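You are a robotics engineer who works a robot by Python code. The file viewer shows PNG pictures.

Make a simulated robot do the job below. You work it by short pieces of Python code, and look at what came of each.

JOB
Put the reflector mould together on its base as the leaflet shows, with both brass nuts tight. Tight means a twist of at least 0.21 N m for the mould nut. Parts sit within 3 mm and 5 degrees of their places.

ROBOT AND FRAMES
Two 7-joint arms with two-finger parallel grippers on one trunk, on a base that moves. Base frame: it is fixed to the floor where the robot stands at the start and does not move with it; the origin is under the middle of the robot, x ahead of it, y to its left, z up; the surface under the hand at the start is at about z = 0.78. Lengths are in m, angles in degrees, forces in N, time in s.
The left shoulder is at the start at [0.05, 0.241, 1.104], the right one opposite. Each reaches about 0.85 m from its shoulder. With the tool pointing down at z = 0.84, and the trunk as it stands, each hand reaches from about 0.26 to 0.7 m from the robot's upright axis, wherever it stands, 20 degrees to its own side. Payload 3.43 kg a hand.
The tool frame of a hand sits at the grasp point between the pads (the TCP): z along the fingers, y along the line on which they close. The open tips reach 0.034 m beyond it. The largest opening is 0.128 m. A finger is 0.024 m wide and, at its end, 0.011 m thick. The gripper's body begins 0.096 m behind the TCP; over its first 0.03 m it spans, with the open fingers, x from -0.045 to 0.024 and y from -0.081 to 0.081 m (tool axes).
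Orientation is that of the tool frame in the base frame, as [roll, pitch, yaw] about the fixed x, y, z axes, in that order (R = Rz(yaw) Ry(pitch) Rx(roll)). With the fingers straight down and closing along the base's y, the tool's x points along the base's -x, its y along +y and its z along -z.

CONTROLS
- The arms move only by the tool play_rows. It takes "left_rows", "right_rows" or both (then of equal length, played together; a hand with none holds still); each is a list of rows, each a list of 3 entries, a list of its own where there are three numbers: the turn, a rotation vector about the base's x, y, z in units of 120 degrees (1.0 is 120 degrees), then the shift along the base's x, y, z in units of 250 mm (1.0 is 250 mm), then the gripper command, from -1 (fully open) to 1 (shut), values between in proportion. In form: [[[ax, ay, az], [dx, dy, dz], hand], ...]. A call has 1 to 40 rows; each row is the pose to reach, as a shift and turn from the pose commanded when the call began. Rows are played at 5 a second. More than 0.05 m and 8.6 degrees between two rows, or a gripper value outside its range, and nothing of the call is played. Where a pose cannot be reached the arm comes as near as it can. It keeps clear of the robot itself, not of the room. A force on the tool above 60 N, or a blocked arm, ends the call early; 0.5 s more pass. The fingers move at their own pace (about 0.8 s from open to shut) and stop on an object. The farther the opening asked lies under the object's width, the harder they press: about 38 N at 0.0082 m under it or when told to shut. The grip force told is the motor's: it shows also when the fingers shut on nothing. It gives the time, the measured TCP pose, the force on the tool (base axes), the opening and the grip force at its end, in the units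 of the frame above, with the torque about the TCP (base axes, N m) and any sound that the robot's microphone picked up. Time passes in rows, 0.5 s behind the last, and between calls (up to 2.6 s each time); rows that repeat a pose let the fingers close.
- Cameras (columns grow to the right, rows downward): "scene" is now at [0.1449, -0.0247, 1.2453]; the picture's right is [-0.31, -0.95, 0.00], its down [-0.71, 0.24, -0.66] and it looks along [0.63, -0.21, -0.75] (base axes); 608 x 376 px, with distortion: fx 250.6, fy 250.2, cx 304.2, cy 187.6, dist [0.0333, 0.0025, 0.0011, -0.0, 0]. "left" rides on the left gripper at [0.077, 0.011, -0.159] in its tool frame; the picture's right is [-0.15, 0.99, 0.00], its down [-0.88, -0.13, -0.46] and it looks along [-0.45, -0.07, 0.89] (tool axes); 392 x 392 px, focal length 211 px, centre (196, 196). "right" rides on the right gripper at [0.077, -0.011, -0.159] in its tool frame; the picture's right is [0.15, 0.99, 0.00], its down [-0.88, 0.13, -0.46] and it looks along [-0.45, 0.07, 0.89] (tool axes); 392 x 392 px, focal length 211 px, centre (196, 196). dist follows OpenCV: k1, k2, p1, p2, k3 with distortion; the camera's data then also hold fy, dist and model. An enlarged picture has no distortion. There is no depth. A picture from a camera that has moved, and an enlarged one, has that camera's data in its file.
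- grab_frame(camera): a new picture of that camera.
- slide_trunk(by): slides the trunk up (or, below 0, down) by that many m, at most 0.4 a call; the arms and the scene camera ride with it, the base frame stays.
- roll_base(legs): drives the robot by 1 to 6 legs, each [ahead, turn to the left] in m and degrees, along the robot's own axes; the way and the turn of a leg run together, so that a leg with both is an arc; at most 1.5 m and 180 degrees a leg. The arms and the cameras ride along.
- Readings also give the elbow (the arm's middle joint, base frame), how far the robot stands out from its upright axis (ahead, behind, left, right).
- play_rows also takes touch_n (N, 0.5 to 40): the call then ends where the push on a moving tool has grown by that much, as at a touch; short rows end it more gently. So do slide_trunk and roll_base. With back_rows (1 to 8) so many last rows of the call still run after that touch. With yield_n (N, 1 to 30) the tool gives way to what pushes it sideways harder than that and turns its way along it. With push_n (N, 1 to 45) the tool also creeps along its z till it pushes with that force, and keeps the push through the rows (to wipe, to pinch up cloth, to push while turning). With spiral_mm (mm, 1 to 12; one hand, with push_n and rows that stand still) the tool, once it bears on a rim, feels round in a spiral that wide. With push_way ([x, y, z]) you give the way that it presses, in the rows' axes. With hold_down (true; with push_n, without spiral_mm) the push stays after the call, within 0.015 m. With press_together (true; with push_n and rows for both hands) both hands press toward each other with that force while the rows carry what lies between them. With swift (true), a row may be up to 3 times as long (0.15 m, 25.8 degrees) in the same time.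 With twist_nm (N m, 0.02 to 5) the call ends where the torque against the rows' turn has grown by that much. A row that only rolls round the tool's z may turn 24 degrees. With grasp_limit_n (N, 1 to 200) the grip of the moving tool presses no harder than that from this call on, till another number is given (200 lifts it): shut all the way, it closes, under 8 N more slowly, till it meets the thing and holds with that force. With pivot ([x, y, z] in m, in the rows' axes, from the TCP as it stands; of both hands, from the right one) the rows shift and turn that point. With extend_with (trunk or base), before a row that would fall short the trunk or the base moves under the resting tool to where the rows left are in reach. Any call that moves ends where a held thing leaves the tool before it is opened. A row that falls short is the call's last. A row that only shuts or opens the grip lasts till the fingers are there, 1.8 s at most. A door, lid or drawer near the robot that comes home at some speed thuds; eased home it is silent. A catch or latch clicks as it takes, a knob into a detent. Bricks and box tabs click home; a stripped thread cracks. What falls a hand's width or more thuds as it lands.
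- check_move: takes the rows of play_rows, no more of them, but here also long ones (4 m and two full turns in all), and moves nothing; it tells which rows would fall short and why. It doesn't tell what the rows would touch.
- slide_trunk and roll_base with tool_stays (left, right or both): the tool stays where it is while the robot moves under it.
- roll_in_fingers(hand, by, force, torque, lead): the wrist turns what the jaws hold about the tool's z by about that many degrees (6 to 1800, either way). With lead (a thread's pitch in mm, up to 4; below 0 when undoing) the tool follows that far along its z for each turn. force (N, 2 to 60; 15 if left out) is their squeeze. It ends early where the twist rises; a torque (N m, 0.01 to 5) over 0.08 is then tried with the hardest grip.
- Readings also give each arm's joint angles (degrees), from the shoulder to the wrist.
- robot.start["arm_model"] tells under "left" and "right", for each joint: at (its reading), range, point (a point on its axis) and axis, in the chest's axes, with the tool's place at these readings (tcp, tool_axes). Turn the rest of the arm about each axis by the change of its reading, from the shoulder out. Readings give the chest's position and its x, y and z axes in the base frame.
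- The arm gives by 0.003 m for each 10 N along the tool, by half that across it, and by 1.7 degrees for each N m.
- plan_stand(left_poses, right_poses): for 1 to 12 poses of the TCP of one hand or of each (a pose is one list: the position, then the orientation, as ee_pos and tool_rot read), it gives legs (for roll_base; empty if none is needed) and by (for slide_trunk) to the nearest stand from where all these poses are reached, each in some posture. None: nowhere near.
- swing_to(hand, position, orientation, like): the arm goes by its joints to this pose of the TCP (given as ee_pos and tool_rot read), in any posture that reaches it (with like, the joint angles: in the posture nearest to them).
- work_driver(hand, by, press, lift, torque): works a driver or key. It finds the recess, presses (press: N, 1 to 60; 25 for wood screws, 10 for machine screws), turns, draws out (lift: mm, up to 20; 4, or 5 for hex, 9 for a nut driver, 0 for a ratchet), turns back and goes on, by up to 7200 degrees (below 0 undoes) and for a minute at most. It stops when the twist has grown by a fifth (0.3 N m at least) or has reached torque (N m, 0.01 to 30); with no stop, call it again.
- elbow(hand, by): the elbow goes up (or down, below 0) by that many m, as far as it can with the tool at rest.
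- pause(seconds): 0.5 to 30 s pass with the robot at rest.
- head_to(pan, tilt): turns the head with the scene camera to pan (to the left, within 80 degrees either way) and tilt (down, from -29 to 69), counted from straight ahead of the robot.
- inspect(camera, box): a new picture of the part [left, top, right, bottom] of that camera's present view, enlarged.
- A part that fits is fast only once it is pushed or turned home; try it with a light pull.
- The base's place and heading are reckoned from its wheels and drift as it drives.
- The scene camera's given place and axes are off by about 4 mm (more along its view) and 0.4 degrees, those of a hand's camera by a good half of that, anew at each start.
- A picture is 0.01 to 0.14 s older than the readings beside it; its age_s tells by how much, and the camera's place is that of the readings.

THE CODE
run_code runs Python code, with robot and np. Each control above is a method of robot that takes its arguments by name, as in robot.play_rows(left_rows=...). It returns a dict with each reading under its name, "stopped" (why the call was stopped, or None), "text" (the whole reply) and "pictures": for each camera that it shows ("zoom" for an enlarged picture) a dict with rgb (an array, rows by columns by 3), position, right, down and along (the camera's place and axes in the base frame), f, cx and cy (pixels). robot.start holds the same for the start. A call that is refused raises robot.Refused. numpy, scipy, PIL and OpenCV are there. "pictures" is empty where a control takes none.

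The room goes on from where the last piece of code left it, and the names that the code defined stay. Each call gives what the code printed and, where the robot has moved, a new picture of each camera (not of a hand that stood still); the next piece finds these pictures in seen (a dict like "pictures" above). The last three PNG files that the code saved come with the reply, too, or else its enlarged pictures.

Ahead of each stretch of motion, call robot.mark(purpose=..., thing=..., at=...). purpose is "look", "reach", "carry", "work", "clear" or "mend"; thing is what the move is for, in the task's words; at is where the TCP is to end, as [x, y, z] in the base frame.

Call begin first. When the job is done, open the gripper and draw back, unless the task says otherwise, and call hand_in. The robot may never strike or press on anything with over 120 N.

Request:
begin()

```text
The code runs in /workdir/runs/start0.
clock: 0.0
left_ee_pos: [0.3609, 0.0885, 1.1507]
left_tool_rot: [-179.9, 0.1, 179.9]
left_force: [1.0, -0.6, 0.2]
left_wrist_torque: [0.02, -0.01, -0.02]
left_width: 0.1278
left_grip_force: 0.1
left_joint angles: [120.6, 24.2, -74.8, 93.2, 122.2, -113.6, 79.7]
left_elbow: [0.3007, 0.3514, 1.2594]
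right_ee_pos: [0.3086, -0.2093, 1.0509]
right_tool_rot: [179.8, 0.0, 180.0]
right_force: [-0.1, 0.1, -0.4]
right_wrist_torque: [-0.01, 0.0, 0.02]
right_width: 0.1279
right_grip_force: 0.1
right_joint angles: [-15.4, 136.0, 44.0, 124.8, -42.5, 80.1, -125.0]
right_elbow: [0.1239, -0.4489, 1.3242]
trunk travel left (down, up): [-0.275, 0.126]
robot x, y, heading: [-0.0019, 0.002, -0.1]
stands out: [0.407, 0.28, 0.416, 0.518]
chest position: [0.0007, 0.0002, 1.1029]
chest axes: [[1.0, 0.0, 0.0], [0.0, 1.0, 0.0], [0.0, 0.0, 1.0]]
head pan, tilt: [-18.2, 48.8]
at 0 s; pictures: scene, right, left
```

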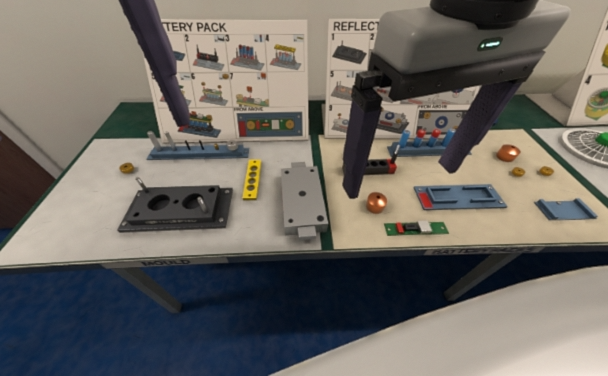

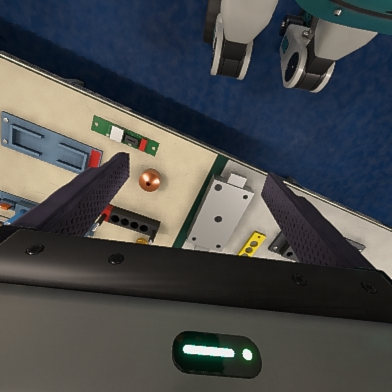

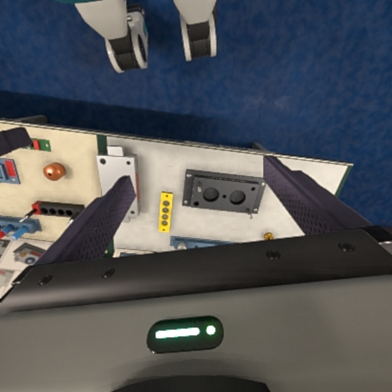

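```python
print(robot.start.keys())
for k,v in robot.start['pictures'].items():
    print(k,{a:(b if a!='rgb' else b.shape) for a,b in v.items()})
r=robot.inspect(camera='scene',box=[320,10,480,140])
r=robot.inspect(camera='scene',box=[110,120,270,240])
r=robot.inspect(camera='scene',box=[220,140,380,260])
print(r['text'])
print({a:(b if a!='rgb' else b.shape) for a,b in r['pictures']['zoom'].items()})
```

```text
dict_keys(['stopped', 'text', 'clock', 'left_ee_pos', 'left_tool_rot', 'left_force', 'left_wrist_torque', 'left_width', 'left_grip_force', 'left_joint angles', 'left_elbow', 'right_ee_pos', 'right_tool_rot', 'right_force', 'right_wrist_torque', 'right_width', 'right_grip_force', 'right_joint angles', 'right_elbow', 'trunk travel left (down, up)', 'robot x, y, heading', 'stands out', 'chest position', 'chest axes', 'head pan, tilt', 'pictures', 'arm_model'])
scene {'position': array([ 0.1449, -0.0247,  1.2453]), 'right': array([-0.3127, -0.9499,  0.    ]), 'down': array([-0.715 ,  0.2354, -0.6583]), 'along': array([ 0.6253, -0.2058, -0.7528]), 'f': 250.6, 'cx': 304.2, 'cy': 187.6, 'fy': 250.2, 'dist': array([ 0.0333,  0.0025,  0.0011, -0.    ,  0.    ]), 'model': 'radial', 'age_s': 0.018, 'rgb': (376, 608, 3)}
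right {'position': array([ 0.2305, -0.2212,  1.2106]), 'right': array([-0.146 ,  0.9893,  0.0015]), 'down': array([0.8805, 0.1293, 0.456 ]), 'along': array([ 0.4509,  0.0679, -0.89  ]), 'f': 210.8, 'cx': 196.0, 'cy': 196.0, 'age_s': 0.033, 'rgb': (392, 392, 3)}
left {'position': array([0.2862, 0.0985, 1.3098]), 'right': array([ 1.474e-01,  9.891e-01, -9.000e-04]), 'down': array([ 0.88  , -0.1307,  0.4567]), 'along': array([ 0.4516, -0.0682, -0.8896]), 'f': 210.8, 'cx': 196.0, 'cy': 196.0, 'age_s': 0.023, 'rgb': (392, 392, 3)}
3.15 times; it has an f, cx and cy of its own
{'position': array([ 0.1449, -0.0247,  1.2453]), 'right': array([-0.3127, -0.9499,  0.    ]), 'down': array([-0.715 ,  0.2354, -0.6583]), 'along': array([ 0.6253, -0.2058, -0.7528]), 'f': 788.7, 'cx': 317.0, 'cy': 150.0, 'age_s': 0.018, 'rgb': (378, 608, 3)}
at 0 s; pictures: 002_zoom.png, 003_zoom.png, 004_zoom.png
```

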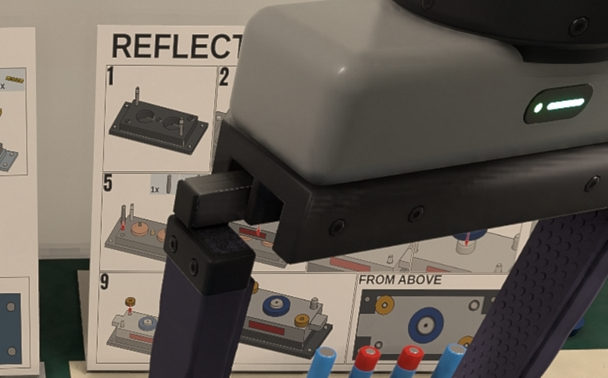

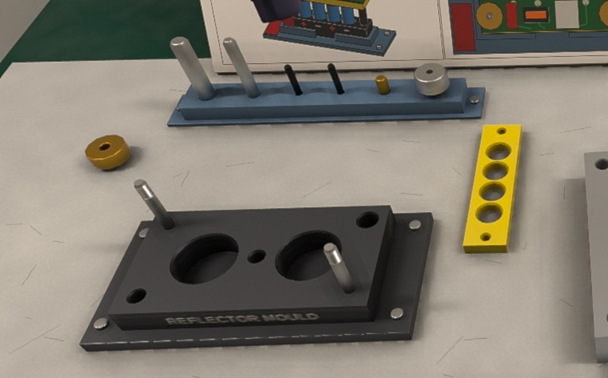

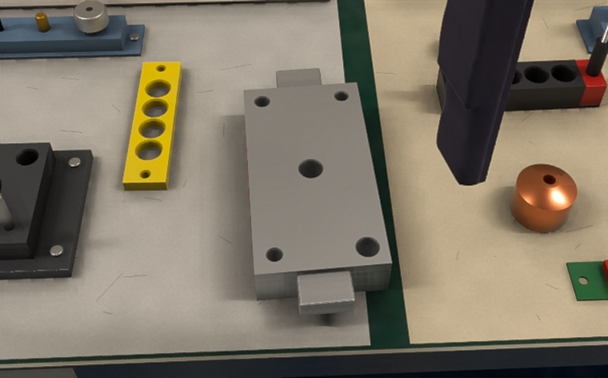

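```python
r=robot.inspect(camera='scene',box=[350,120,490,240])
r=robot.inspect(camera='scene',box=[470,110,608,240])
r=robot.inspect(camera='scene',box=[140,10,320,150])
import json
print(robot.start['arm_model'])
```

```text
{'left': {'at': [120.59, 24.22, -74.78, 93.2, 122.16, -113.56, 79.71], 'range': [[-66.0, 170.0], [-23.0, 147.0], [-147.0, 147.0], [2.0, 144.0], [-164.0, 164.0], [-115.0, 115.0], [-172.0, 172.0]], 'point': [[0.05, 0.1767, 0.0], [0.05, 0.2411, 0.0], [0.123, 0.2793, 0.0432], [0.2975, 0.3507, 0.1524], [0.3291, 0.2714, 0.2006], [0.3623, 0.0875, 0.2824], [0.3623, 0.0874, 0.2274]], 'axis': [[0.0, -1.0, 0.0], [-0.5089, 0.0, 0.8608], [-0.7851, -0.4102, -0.4641], [0.5837, -0.2394, -0.7758], [-0.163, 0.9015, -0.4008], [-0.9841, -0.1778, 0.0004], [0.0002, 0.0013, 1.0]], 'slides': [False, False, False, False, False, False, False], 'tcp': [0.3623, 0.0872, 0.0464], 'tool_axes': [[-1.0, 0.0009, 0.0002], [0.0009, 1.0, -0.0013], [-0.0002, -0.0013, -1.0]]}, 'right': {'at': [-15.36, 136.0, 44.03, 124.83, -42.46, 80.1, -124.99], 'range': [[-66.0, 170.0], [-23.0, 147.0], [-147.0, 147.0], [2.0, 144.0], [-164.0, 164.0], [-115.0, 115.0], [-172.0, 172.0]], 'point': [[0.05, -0.1768, 0.0], [0.05, -0.2412, 0.0], [0.0677, -0.3058, 0.0645], [0.1255, -0.4465, 0.2205], [0.1922, -0.3747, 0.2187], [0.3075, -0.21, 0.184], [0.3076, -0.2099, 0.129]], 'axis': [[0.0, -1.0, 0.0], [-0.9643, 0.0, 0.2648], [0.1905, -0.6946, 0.6937], [-0.538, 0.5172, 0.6656], [0.5652, 0.8072, -0.1703], [-0.8191, 0.5737, 0.0005], [0.0005, 0.0017, -1.0]], 'slides': [False, False, False, False, False, False, False], 'tcp': [0.3077, -0.2096, -0.052], 'tool_axes': [[-1.0, 0.0003, -0.0005], [0.0003, 1.0, 0.0017], [0.0005, 0.0017, -1.0]]}}
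at 0 s; pictures: 005_zoom.png, 006_zoom.png, 007_zoom.png
```

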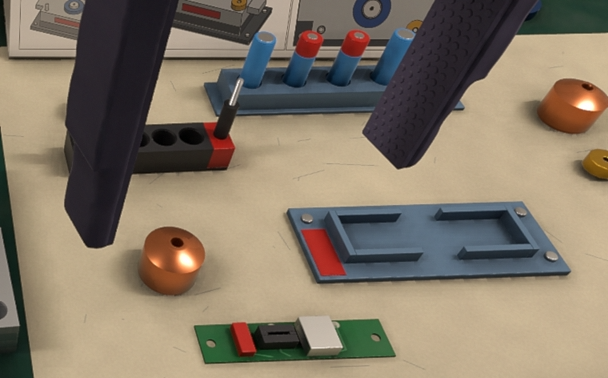

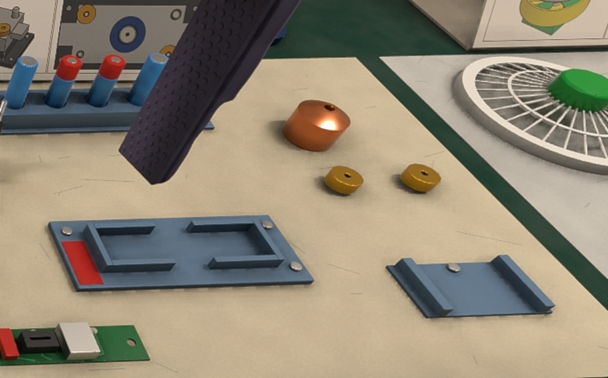

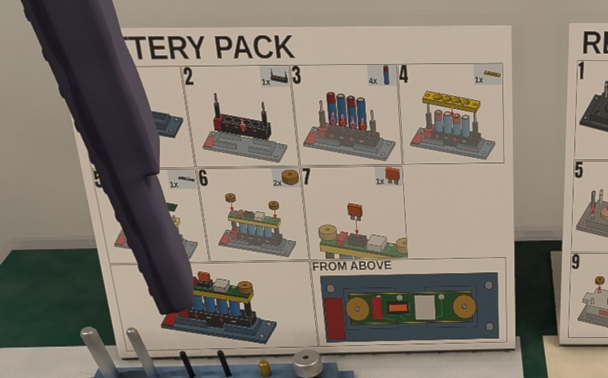

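```python
import cv2
from PIL import Image
from scipy.spatial.transform import Rotation as Rot
np.set_printoptions(precision=4,suppress=True,linewidth=160)
def ray(p,u,v):
    if 'dist' in p and p.get('dist') is not None:
        K=np.array([[p['f'],0,p['cx']],[0,p.get('fy',p['f']),p['cy']],[0,0,1]])
        x,y=cv2.undistortPoints(np.array([[[u,v]]],float),K,np.array(p['dist'],float))[0,0]
    else:
        x=(u-p['cx'])/p['f'];y=(v-p['cy'])/p['f']
    d=np.array(p['along'])+x*np.array(p['right'])+y*np.array(p['down'])
    return np.array(p['position']),d/np.linalg.norm(d)
def onz(p,u,v,z):
    o,d=ray(p,u,v);return o+d*(z-o[2])/d[2]
def proj(p,P):
    P=np.atleast_2d(P)-np.array(p['position'])
    c=np.stack([P@p['right'],P@p['down'],P@p['along']],1)
    x=c[:,0]/c[:,2];y=c[:,1]/c[:,2]
    if 'dist' in p and p.get('dist') is not None:
        k1,k2,p1,p2,k3=p['dist'];r2=x*x+y*y
        f=1+k1*r2+k2*r2**2+k3*r2**3
        x,y=x*f+2*p1*x*y+p2*(r2+2*x*x),y*f+p1*(r2+2*y*y)+2*p2*x*y
    return np.stack([p['cx']+p['f']*x,p['cy']+p.get('fy',p['f'])*y],1)
def tri(obs):
    A=np.zeros((3,3));b=np.zeros(3)
    for p,u,v in obs:
        o,d=ray(p,u,v);M=np.eye(3)-np.outer(d,d);A+=M;b+=M@o
    X=np.linalg.solve(A,b)
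    res=[np.linalg.norm(np.cross(X-ray(p,u,v)[0],ray(p,u,v)[1])) for p,u,v in obs]
    return X,np.array(res)
S0=robot.start['pictures']['scene']
for n,(u,v,z) in dict(core1=(377,202,.795),core2=(509,153,.795),nutL=(127,168,.79),nutR1=(518,172,.79),nutR2=(546,171,.79),base=(177,204,.81),upper=(301,195,.81),rack=(198,150,.79),leafL=(326,138,.78),leafR=(470,135,.78),edgeL=(0,267,.78),edgeR=(600,246,.78)).items():
    print(n,onz(S0,u,v,z))
def zoom(cam,box,name=None):
    r=robot.inspect(camera=cam,box=[int(b) for b in box]);p=r['pictures']['zoom']
    if name: Image.fromarray(p['rgb']).save(name)
    return p
zr=zoom('right',[90,110,270,290]); zl=zoom('left',[170,150,290,270]); zl2=zoom('left',[20,130,180,290])
```

```text
core1 [ 0.4262 -0.291   0.795 ]
core2 [ 0.4657 -0.7015  0.795 ]
nutL [0.7277 0.2586 0.79  ]
nutR1 [ 0.4063 -0.6713  0.79  ]
nutR2 [ 0.3882 -0.7367  0.79  ]
base [0.5479 0.1326 0.81  ]
upper [ 0.4877 -0.1299  0.81  ]
rack [0.746  0.0859 0.79  ]
leafL [ 0.6979 -0.2751  0.78  ]
leafR [ 0.5753 -0.6842  0.78  ]
edgeL [0.5226 0.4453 0.78  ]
edgeR [ 0.2045 -0.6581  0.78  ]
at 0 s; pictures: 008_zoom.png, 009_zoom.png, 010_zoom.png
```

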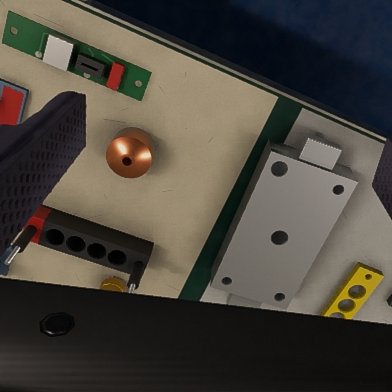

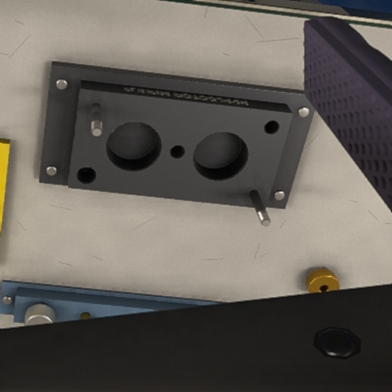

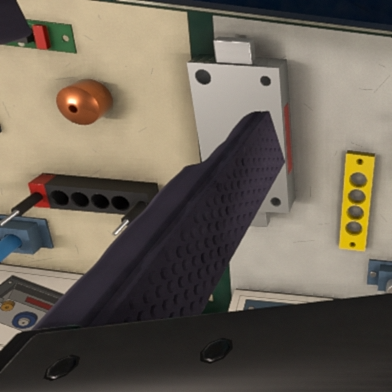

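```python
state=dict(robot.start)
def upd(r):
    global state
    for k,v in r.items():
        if k not in('pictures','text'): state[k]=v
    return r
def Rm(rpy): return Rot.from_euler('xyz',rpy,degrees=True)
def pose(h): return np.array(state[h+'_ee_pos'],float),Rm(state[h+'_tool_rot'])
def Rdown(yaw): return Rm([180,0,180+yaw])   # yaw 0: camera on the robot's side, fingers close along y
cmd={h:pose(h) for h in('left','right')}
grip={'left':-1.0,'right':-1.0}
def gw(w): return float(np.clip(1-2*w/0.128,-1,1))
def mkrows(h,pts):
    p0,R0=cmd[h]
    return [[list(map(float,(R*R0.inv()).as_rotvec(degrees=True)/120)),list(map(float,(np.array(p)-p0)/0.25)),float(g)] for p,R,g in pts]
def smooth(t): return t*t*(3-2*t)
def line(h,p,R=None,g=None,n=None,step=0.035,astep=6.5,start=None):
    p0,R0,g0=start if start else (*cmd[h],grip[h])
    R=R0 if R is None else R; g=g0 if g is None else g
    p=np.array(p,float);rv=(R*R0.inv()).as_rotvec()
    if n is None: n=max(1,int(np.ceil(max(np.linalg.norm(p-p0)/step,np.degrees(np.linalg.norm(rv))/astep))))
    return [(p0+(p-p0)*t,Rot.from_rotvec(rv*t)*R0,g0+(g-g0)*t) for t in np.arange(1,n+1)/n]
def show(r):
    print('t',r.get('clock'),'stopped:',r.get('stopped'))
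    for h in('left','right'):
        if h+'_ee_pos' in r: print(h,r[h+'_ee_pos'],r[h+'_tool_rot'],'F',r[h+'_force'],'T',r[h+'_wrist_torque'],'w',r[h+'_width'],'gf',r[h+'_grip_force'],'q',r[h+'_joint angles'])
robot.mark(purpose='look',thing='leaflet',at=[0.25,-0.46,1.02])
pts=line('right',[0.25,-0.46,1.02],Rdown(-16))
print(robot.check_move(right_rows=mkrows('right',pts))['text'])
r=upd(robot.play_rows(right_rows=mkrows('right',pts)));cmd['right']=pts[-1][:2]
print(r['text'])
z=zoom('scene',[320,10,490,145])
```

```text
every row is in reach
clock: 2.9
left_ee_pos: [0.361, 0.0886, 1.1505]
left_tool_rot: [-179.9, 0.1, 180.0]
left_force: [-0.4, 0.3, 0.0]
left_wrist_torque: [-0.05, 0.01, 0.01]
left_width: 0.1278
left_grip_force: 0.0
left_joint angles: [120.5, 24.3, -74.8, 93.3, 122.1, -113.5, 79.7]
left_elbow: [0.3007, 0.3514, 1.2594]
right_ee_pos: [0.2483, -0.4625, 1.0216]
right_tool_rot: [179.8, 0.0, 163.8]
right_force: [0.0, 0.1, -0.4]
right_wrist_torque: [-0.01, 0.04, 0.01]
right_width: 0.1279
right_grip_force: 0.1
right_joint angles: [54.1, 114.6, -33.2, 121.0, -65.2, 101.7, -147.6]
right_elbow: [-0.0375, -0.5295, 1.1866]
right joints allow a turn about the tool's z of: [340.0, -30.0]
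trunk travel left (down, up): [-0.275, 0.126]
robot x, y, heading: [-0.0019, 0.002, -0.1]
stands out: [0.407, 0.28, 0.417, 0.594]
chest position: [-0.0002, -0.0002, 1.1045]
chest axes: [[1.0, 0.0001, -0.0001], [-0.0001, 1.0, -0.0001], [0.0001, 0.0001, 1.0]]
head pan, tilt: [-18.2, 48.8]
at 3 s; pictures: scene, right, 013_zoom.png
```

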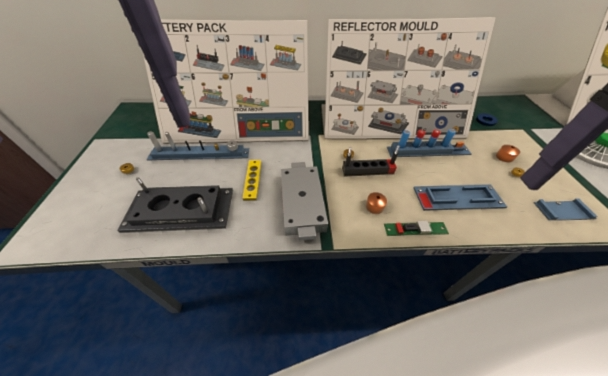

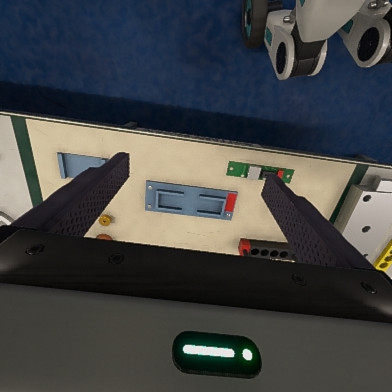

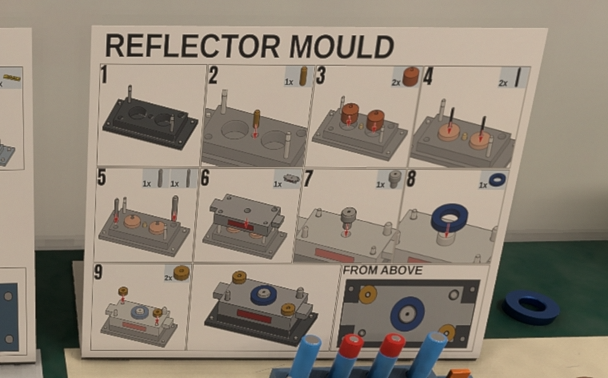

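```python
def big(cam,box,name,s=2):
    p=zoom(cam,box)
    im=Image.fromarray(p['rgb']);im=im.resize((im.width*s,im.height*s),Image.LANCZOS);im.save(name);return p
a=big('scene',[328,28,414,72],'a.png');b=big('scene',[404,28,490,72],'b.png');c=big('scene',[324,66,410,108],'c.png')
```

```text
at 3 s; pictures: a.png, b.png, c.png
```

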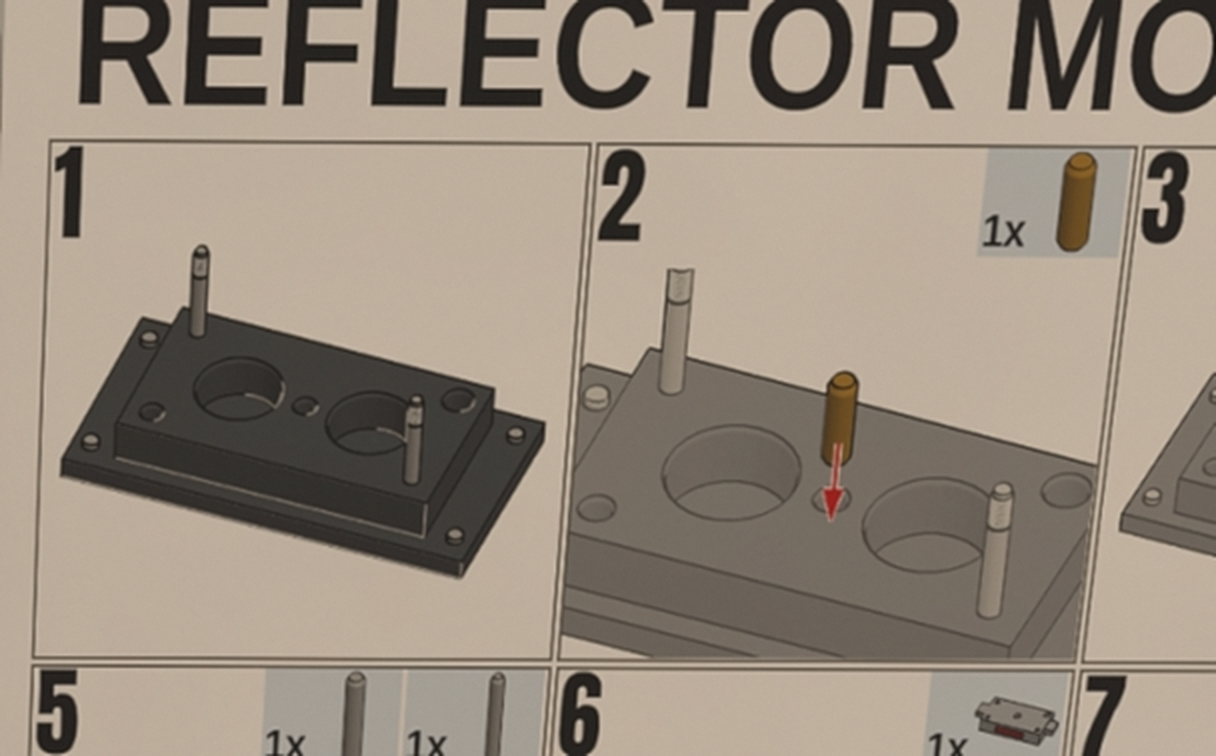

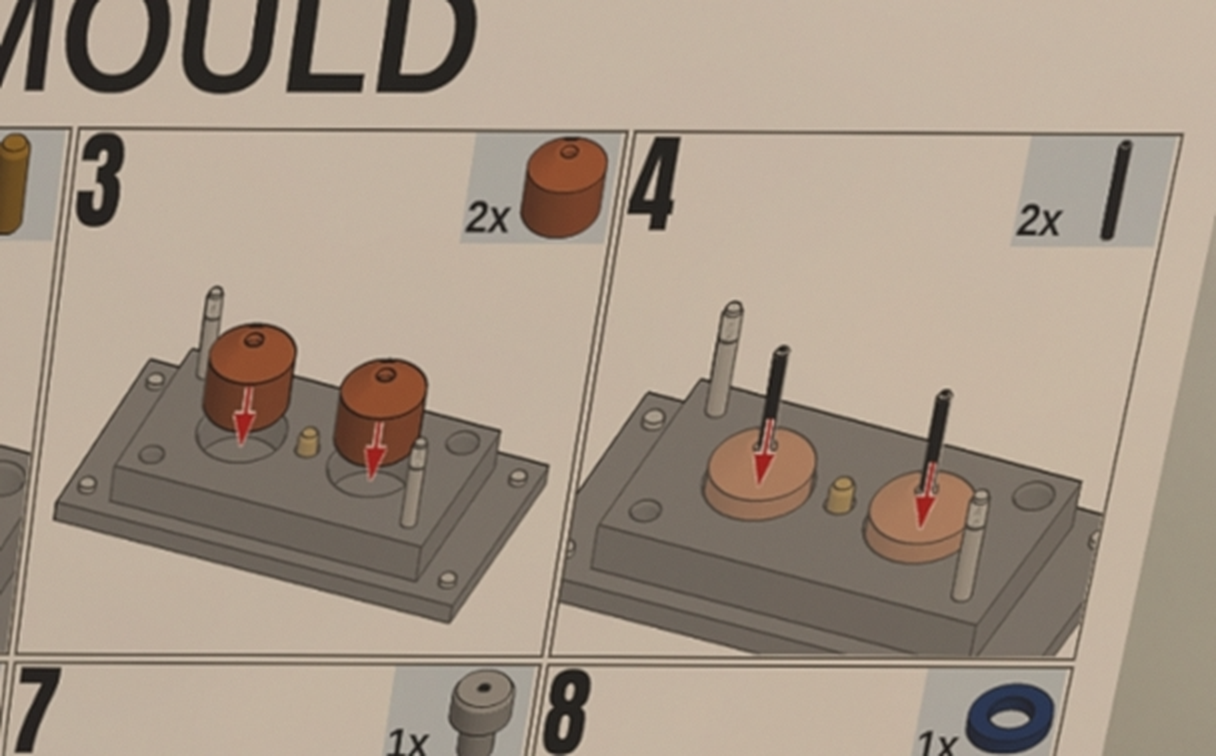

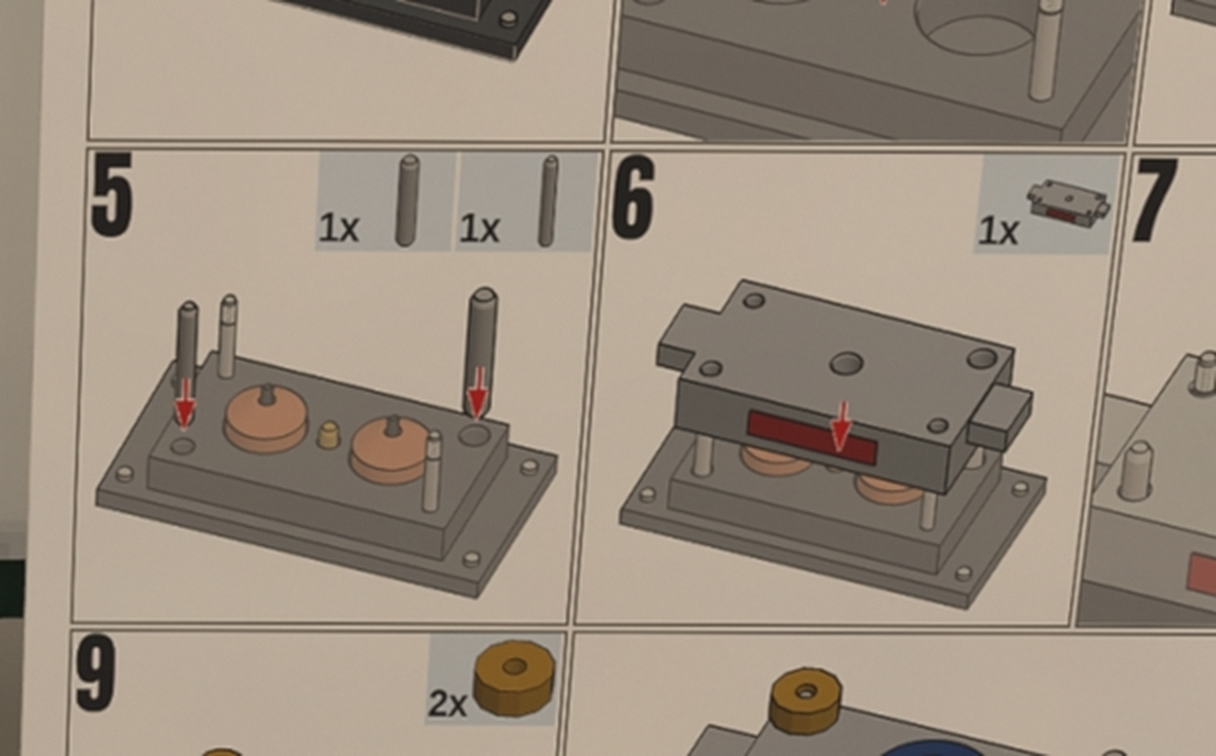

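```python
a=big('scene',[400,66,486,108],'a.png');b=big('scene',[324,100,414,142],'b.png');c=big('scene',[405,100,505,142],'c.png')
```

```text
at 3 s; pictures: a.png, b.png, c.png
```

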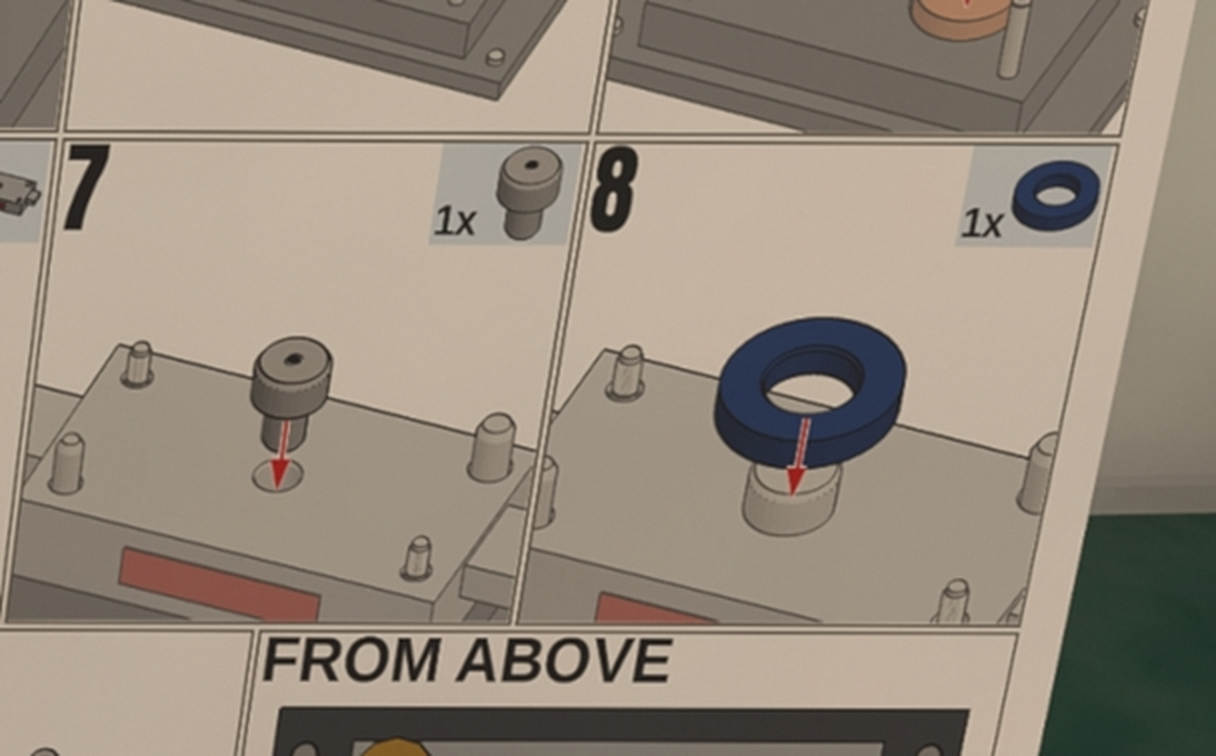

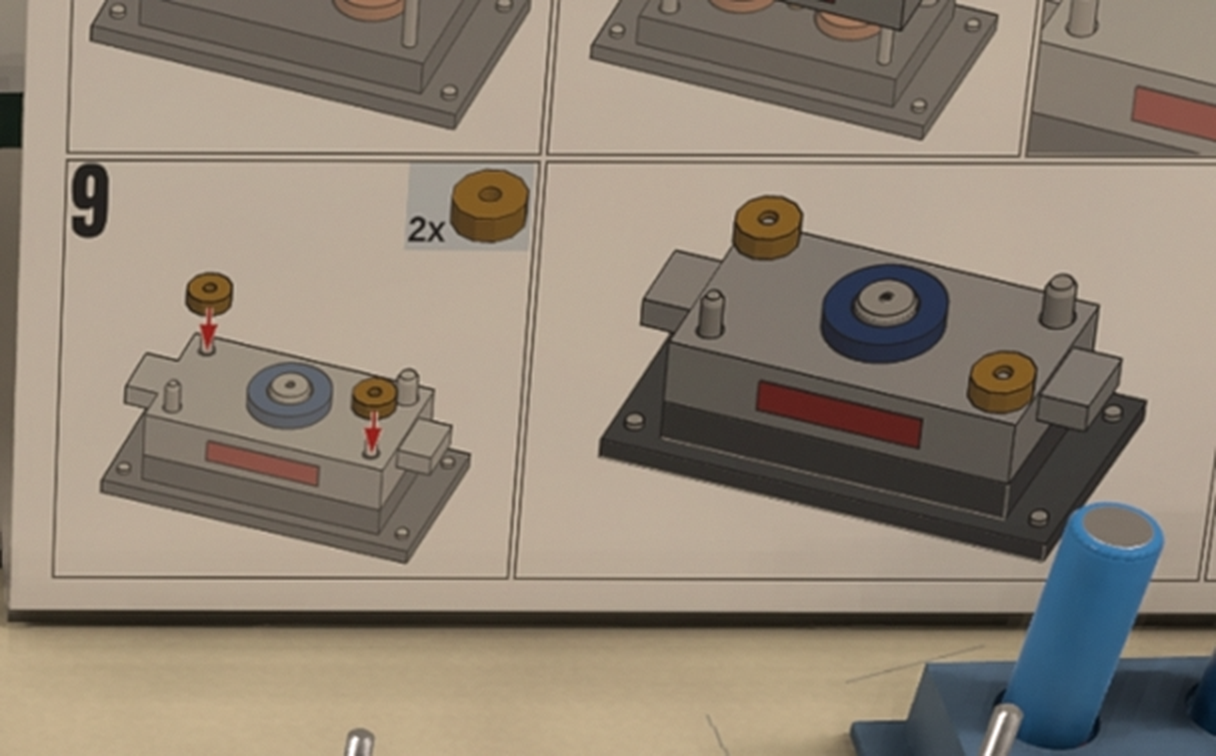

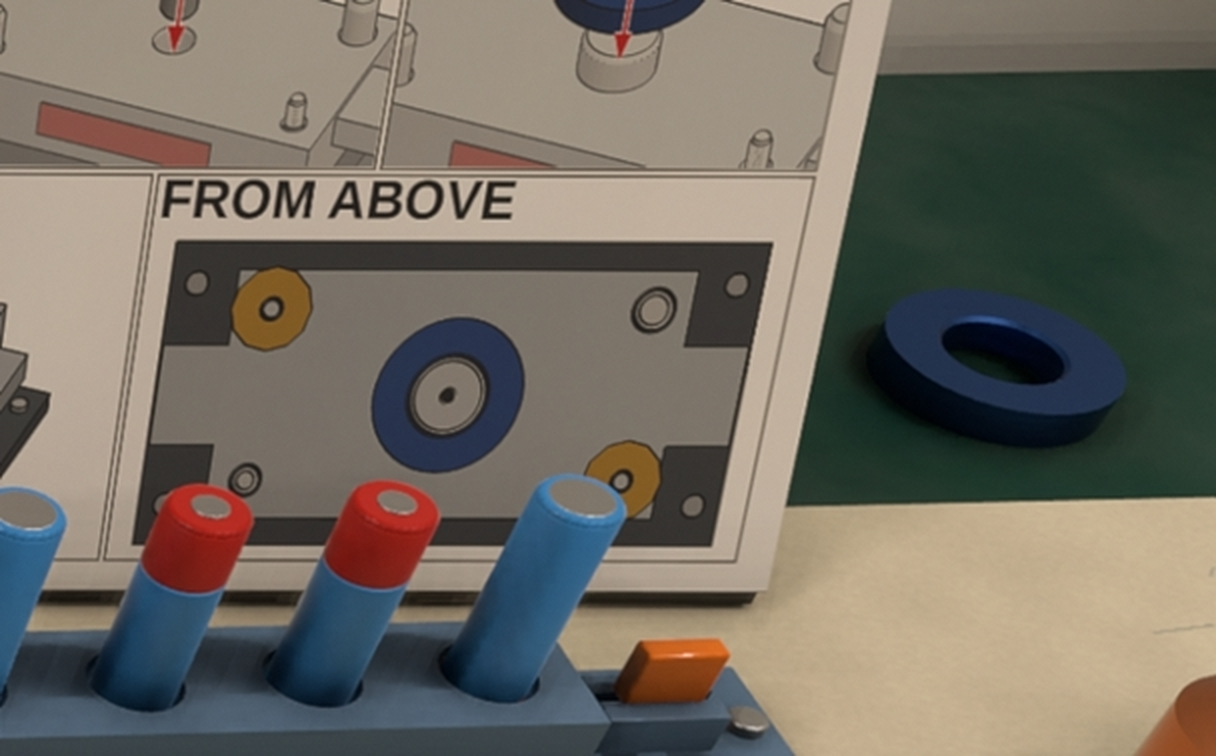

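```python
a=big('scene',[95,140,175,195],'a.png');b=big('scene',[325,135,405,190],'b.png');c=big('scene',[480,135,560,190],'c.png')
NZ=(a,b,c)
for p in NZ: print(p['f'],p['cx'],p['cy'],p['rgb'].shape)
```

```text
1733.0 1453.3 326.9 (378, 608, 3)
1718.2 -110.9 360.8 (378, 608, 3)
1748.1 -1161.0 362.1 (378, 608, 3)
at 3 s; pictures: a.png, b.png, c.png
```

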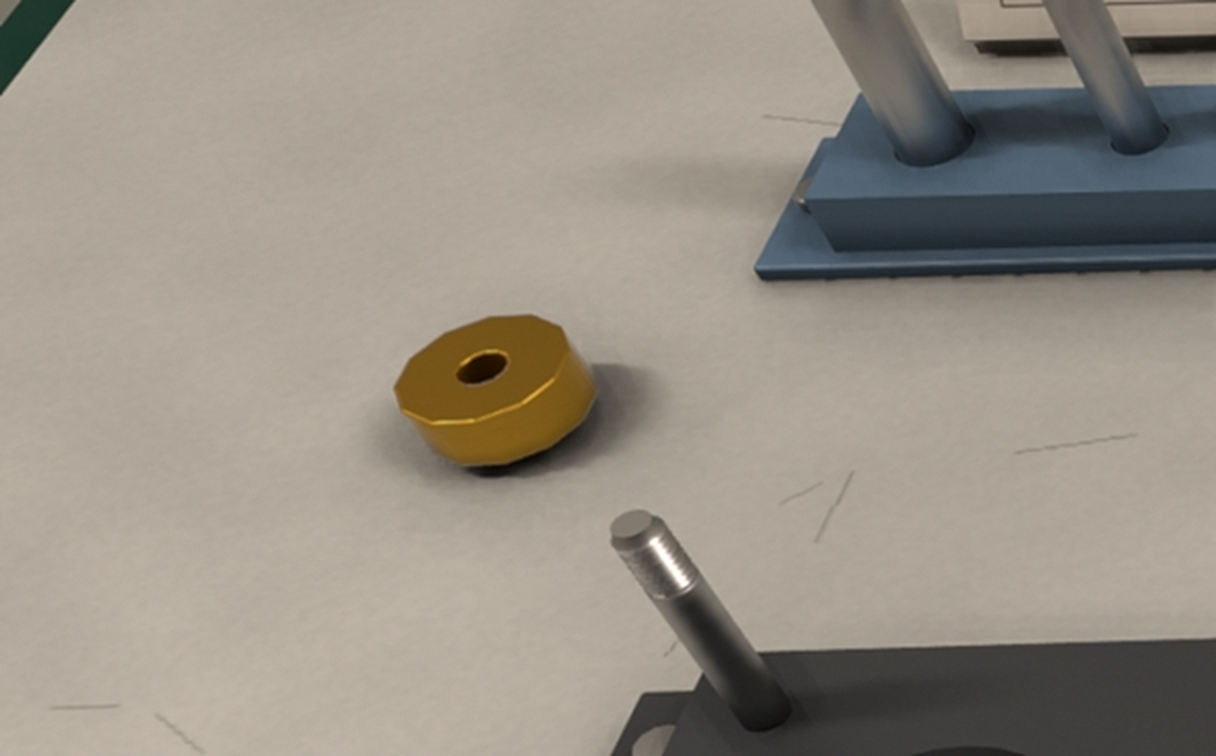

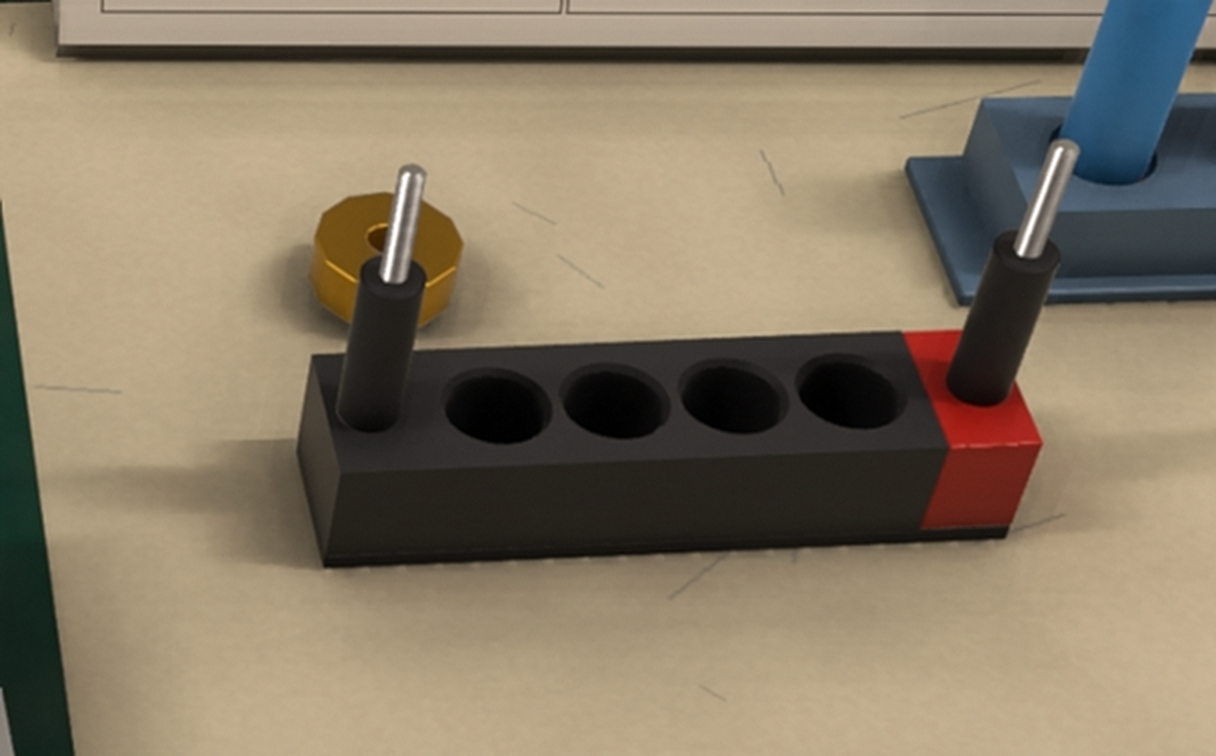

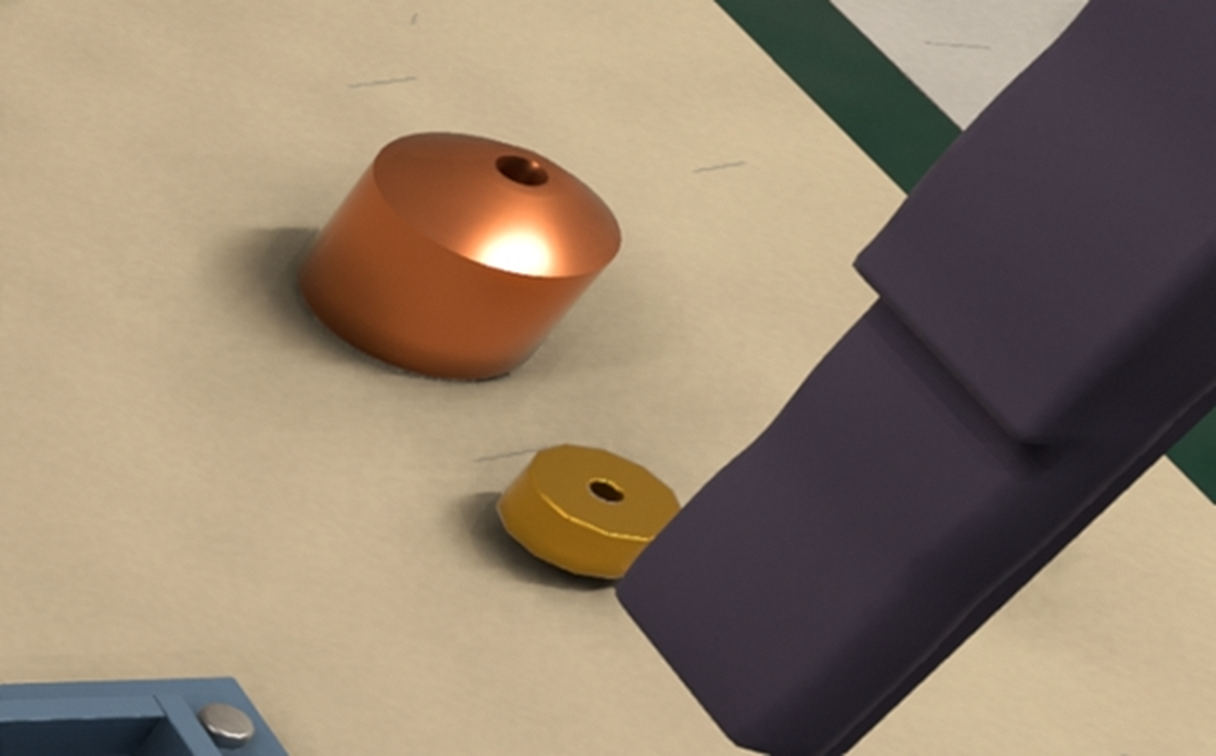

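```python
a,b,c=NZ
def oz(p,u,v,z,s=2): return onz(p,(u+.5)/s-.5,(v+.5)/s-.5,z)
for n,p,pp in [('L',a,[(394,392),(566,342),(457,375),(509,360)]),('M',b,[(314,245),(463,243),(367,238),(410,238)]),('R',c,[(530,468),(682,515),(589,486),(625,497)])]:
    X=[oz(p,u,v,0.795) for u,v in pp];print(n,np.linalg.norm(X[0]-X[1]),np.linalg.norm(X[2]-X[3]),(X[2]+X[3])/2)
B0=big('scene',[110,170,240,245],'a.png');K0=big('scene',[140,122,255,170],'b.png');U0=big('scene',[240,155,365,250],'c.png')
```

```text
L 0.02913535916174431 0.008807368843294264 [0.7282 0.2589 0.795 ]
M 0.02965286213164284 0.008550387819212638 [ 0.6032 -0.3031  0.795 ]
R 0.024232733400503175 0.005738115963653238 [ 0.4066 -0.6719  0.795 ]
at 3 s; pictures: a.png, b.png, c.png
```

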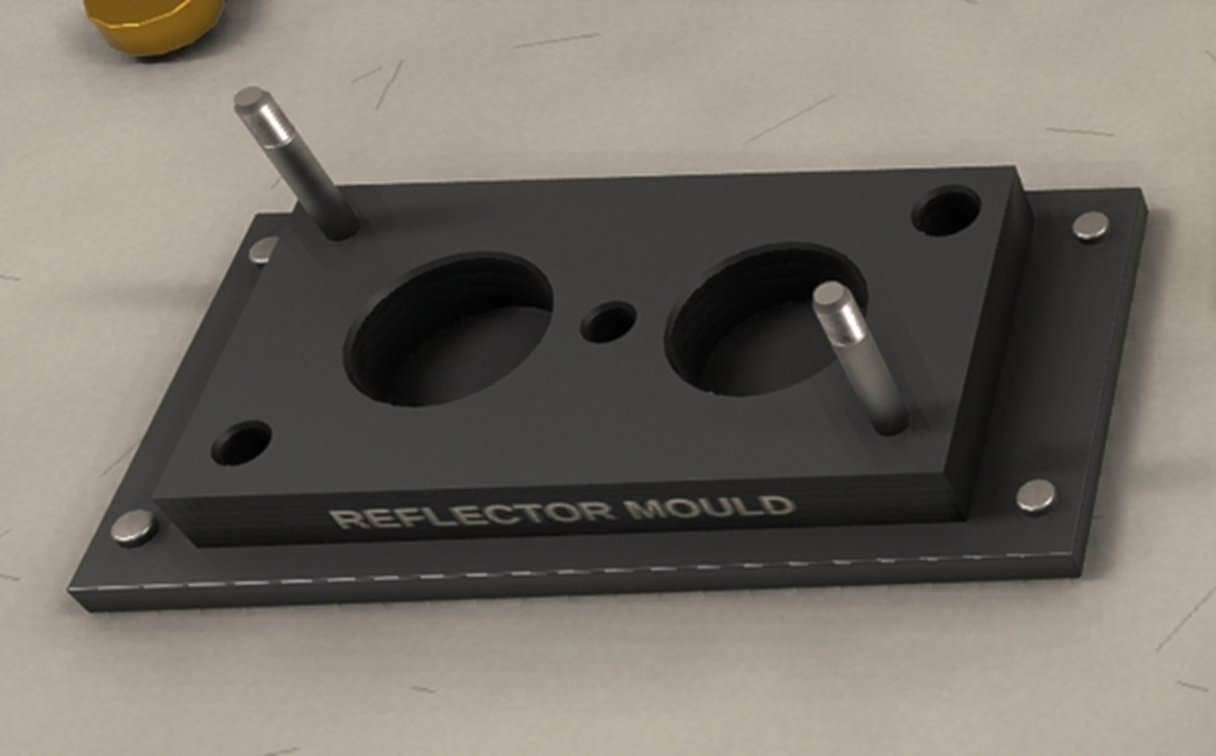

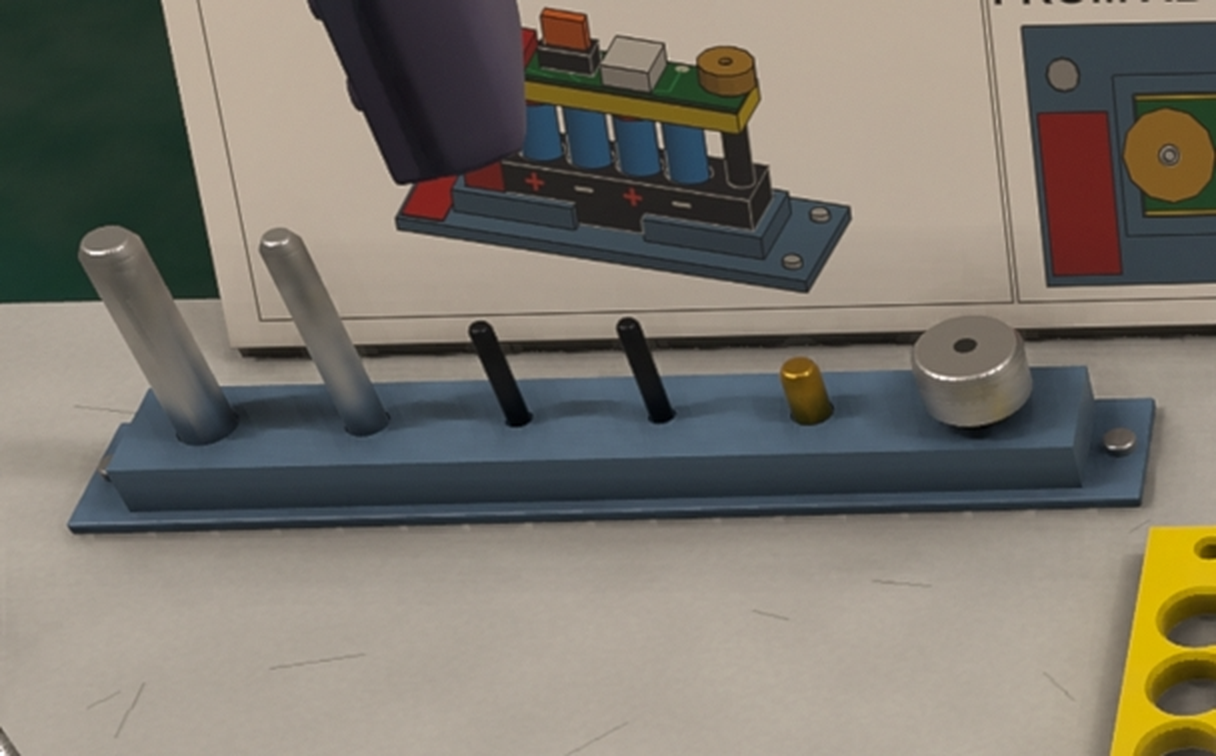

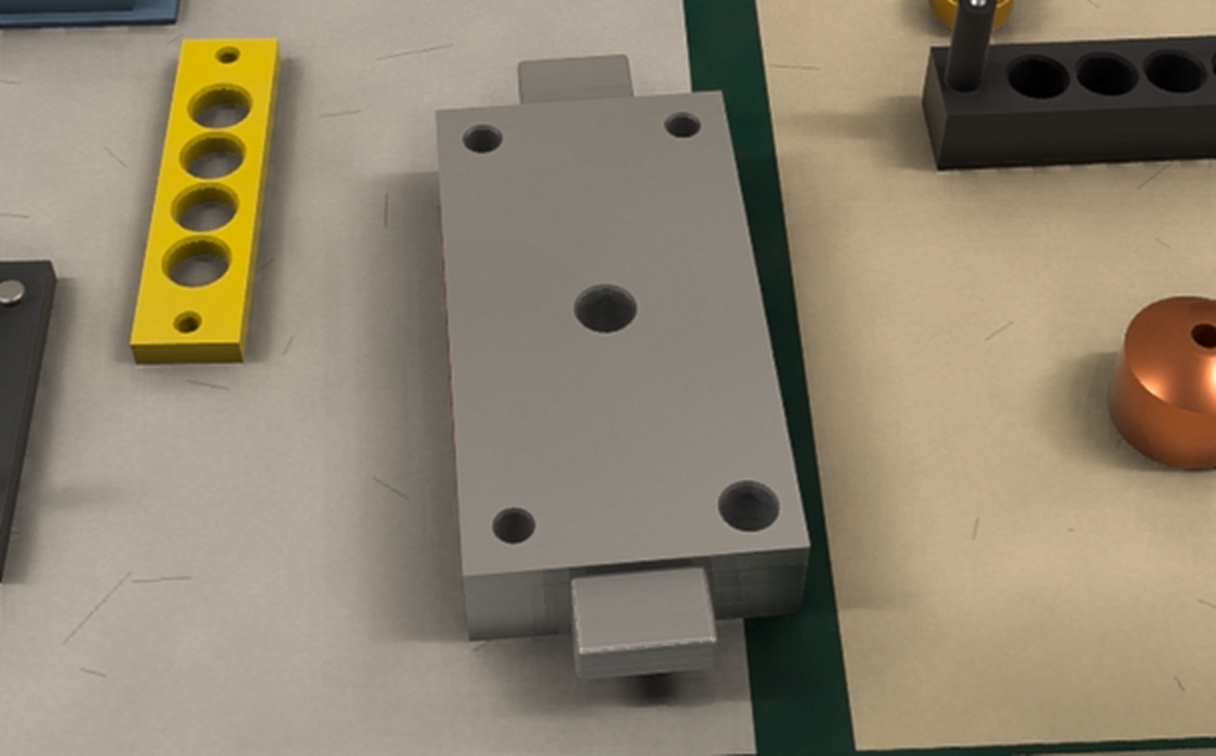

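```python
import time
S1=robot.grab_frame(camera='scene')['pictures']['scene']
L0=robot.start['pictures']['left'];R0p=robot.start['pictures']['right'];R1p=seen['right'] if 'right' in seen else robot.grab_frame(camera='right')['pictures']['right']
print('ring',onz(S1,487,119,0.79))
print('legs',onz(S1,178,311,0),onz(S1,452,299,0))
print('casters',onz(L0,128,70,0.05),onz(L0,200,58,0.05),onz(R0p,232,80,0.05),onz(R0p,305,90,0.05), 'wheel',onz(R1p,255,45,0.1))
BL=big('left',[175,155,275,225],'a.png',3)
print(BL['rgb'].shape)
F=big('scene',[60,230,560,376],'b.png')
W=big('right',[200,0,392,140],'c.png',2)
```

```text
ring [ 0.6161 -0.7766  0.79  ]
legs [0.6494 0.415  0.    ] [ 0.3036 -0.807   0.    ]
casters [ 0.154  -0.2366  0.05  ] [0.1572 0.1368 0.05  ] [ 0.1709 -0.0526  0.05  ] [0.1606 0.3126 0.05  ] wheel [ 0.0464 -0.1801  0.1   ]
(392, 392, 3)
at 3 s; pictures: a.png, b.png, c.png
```

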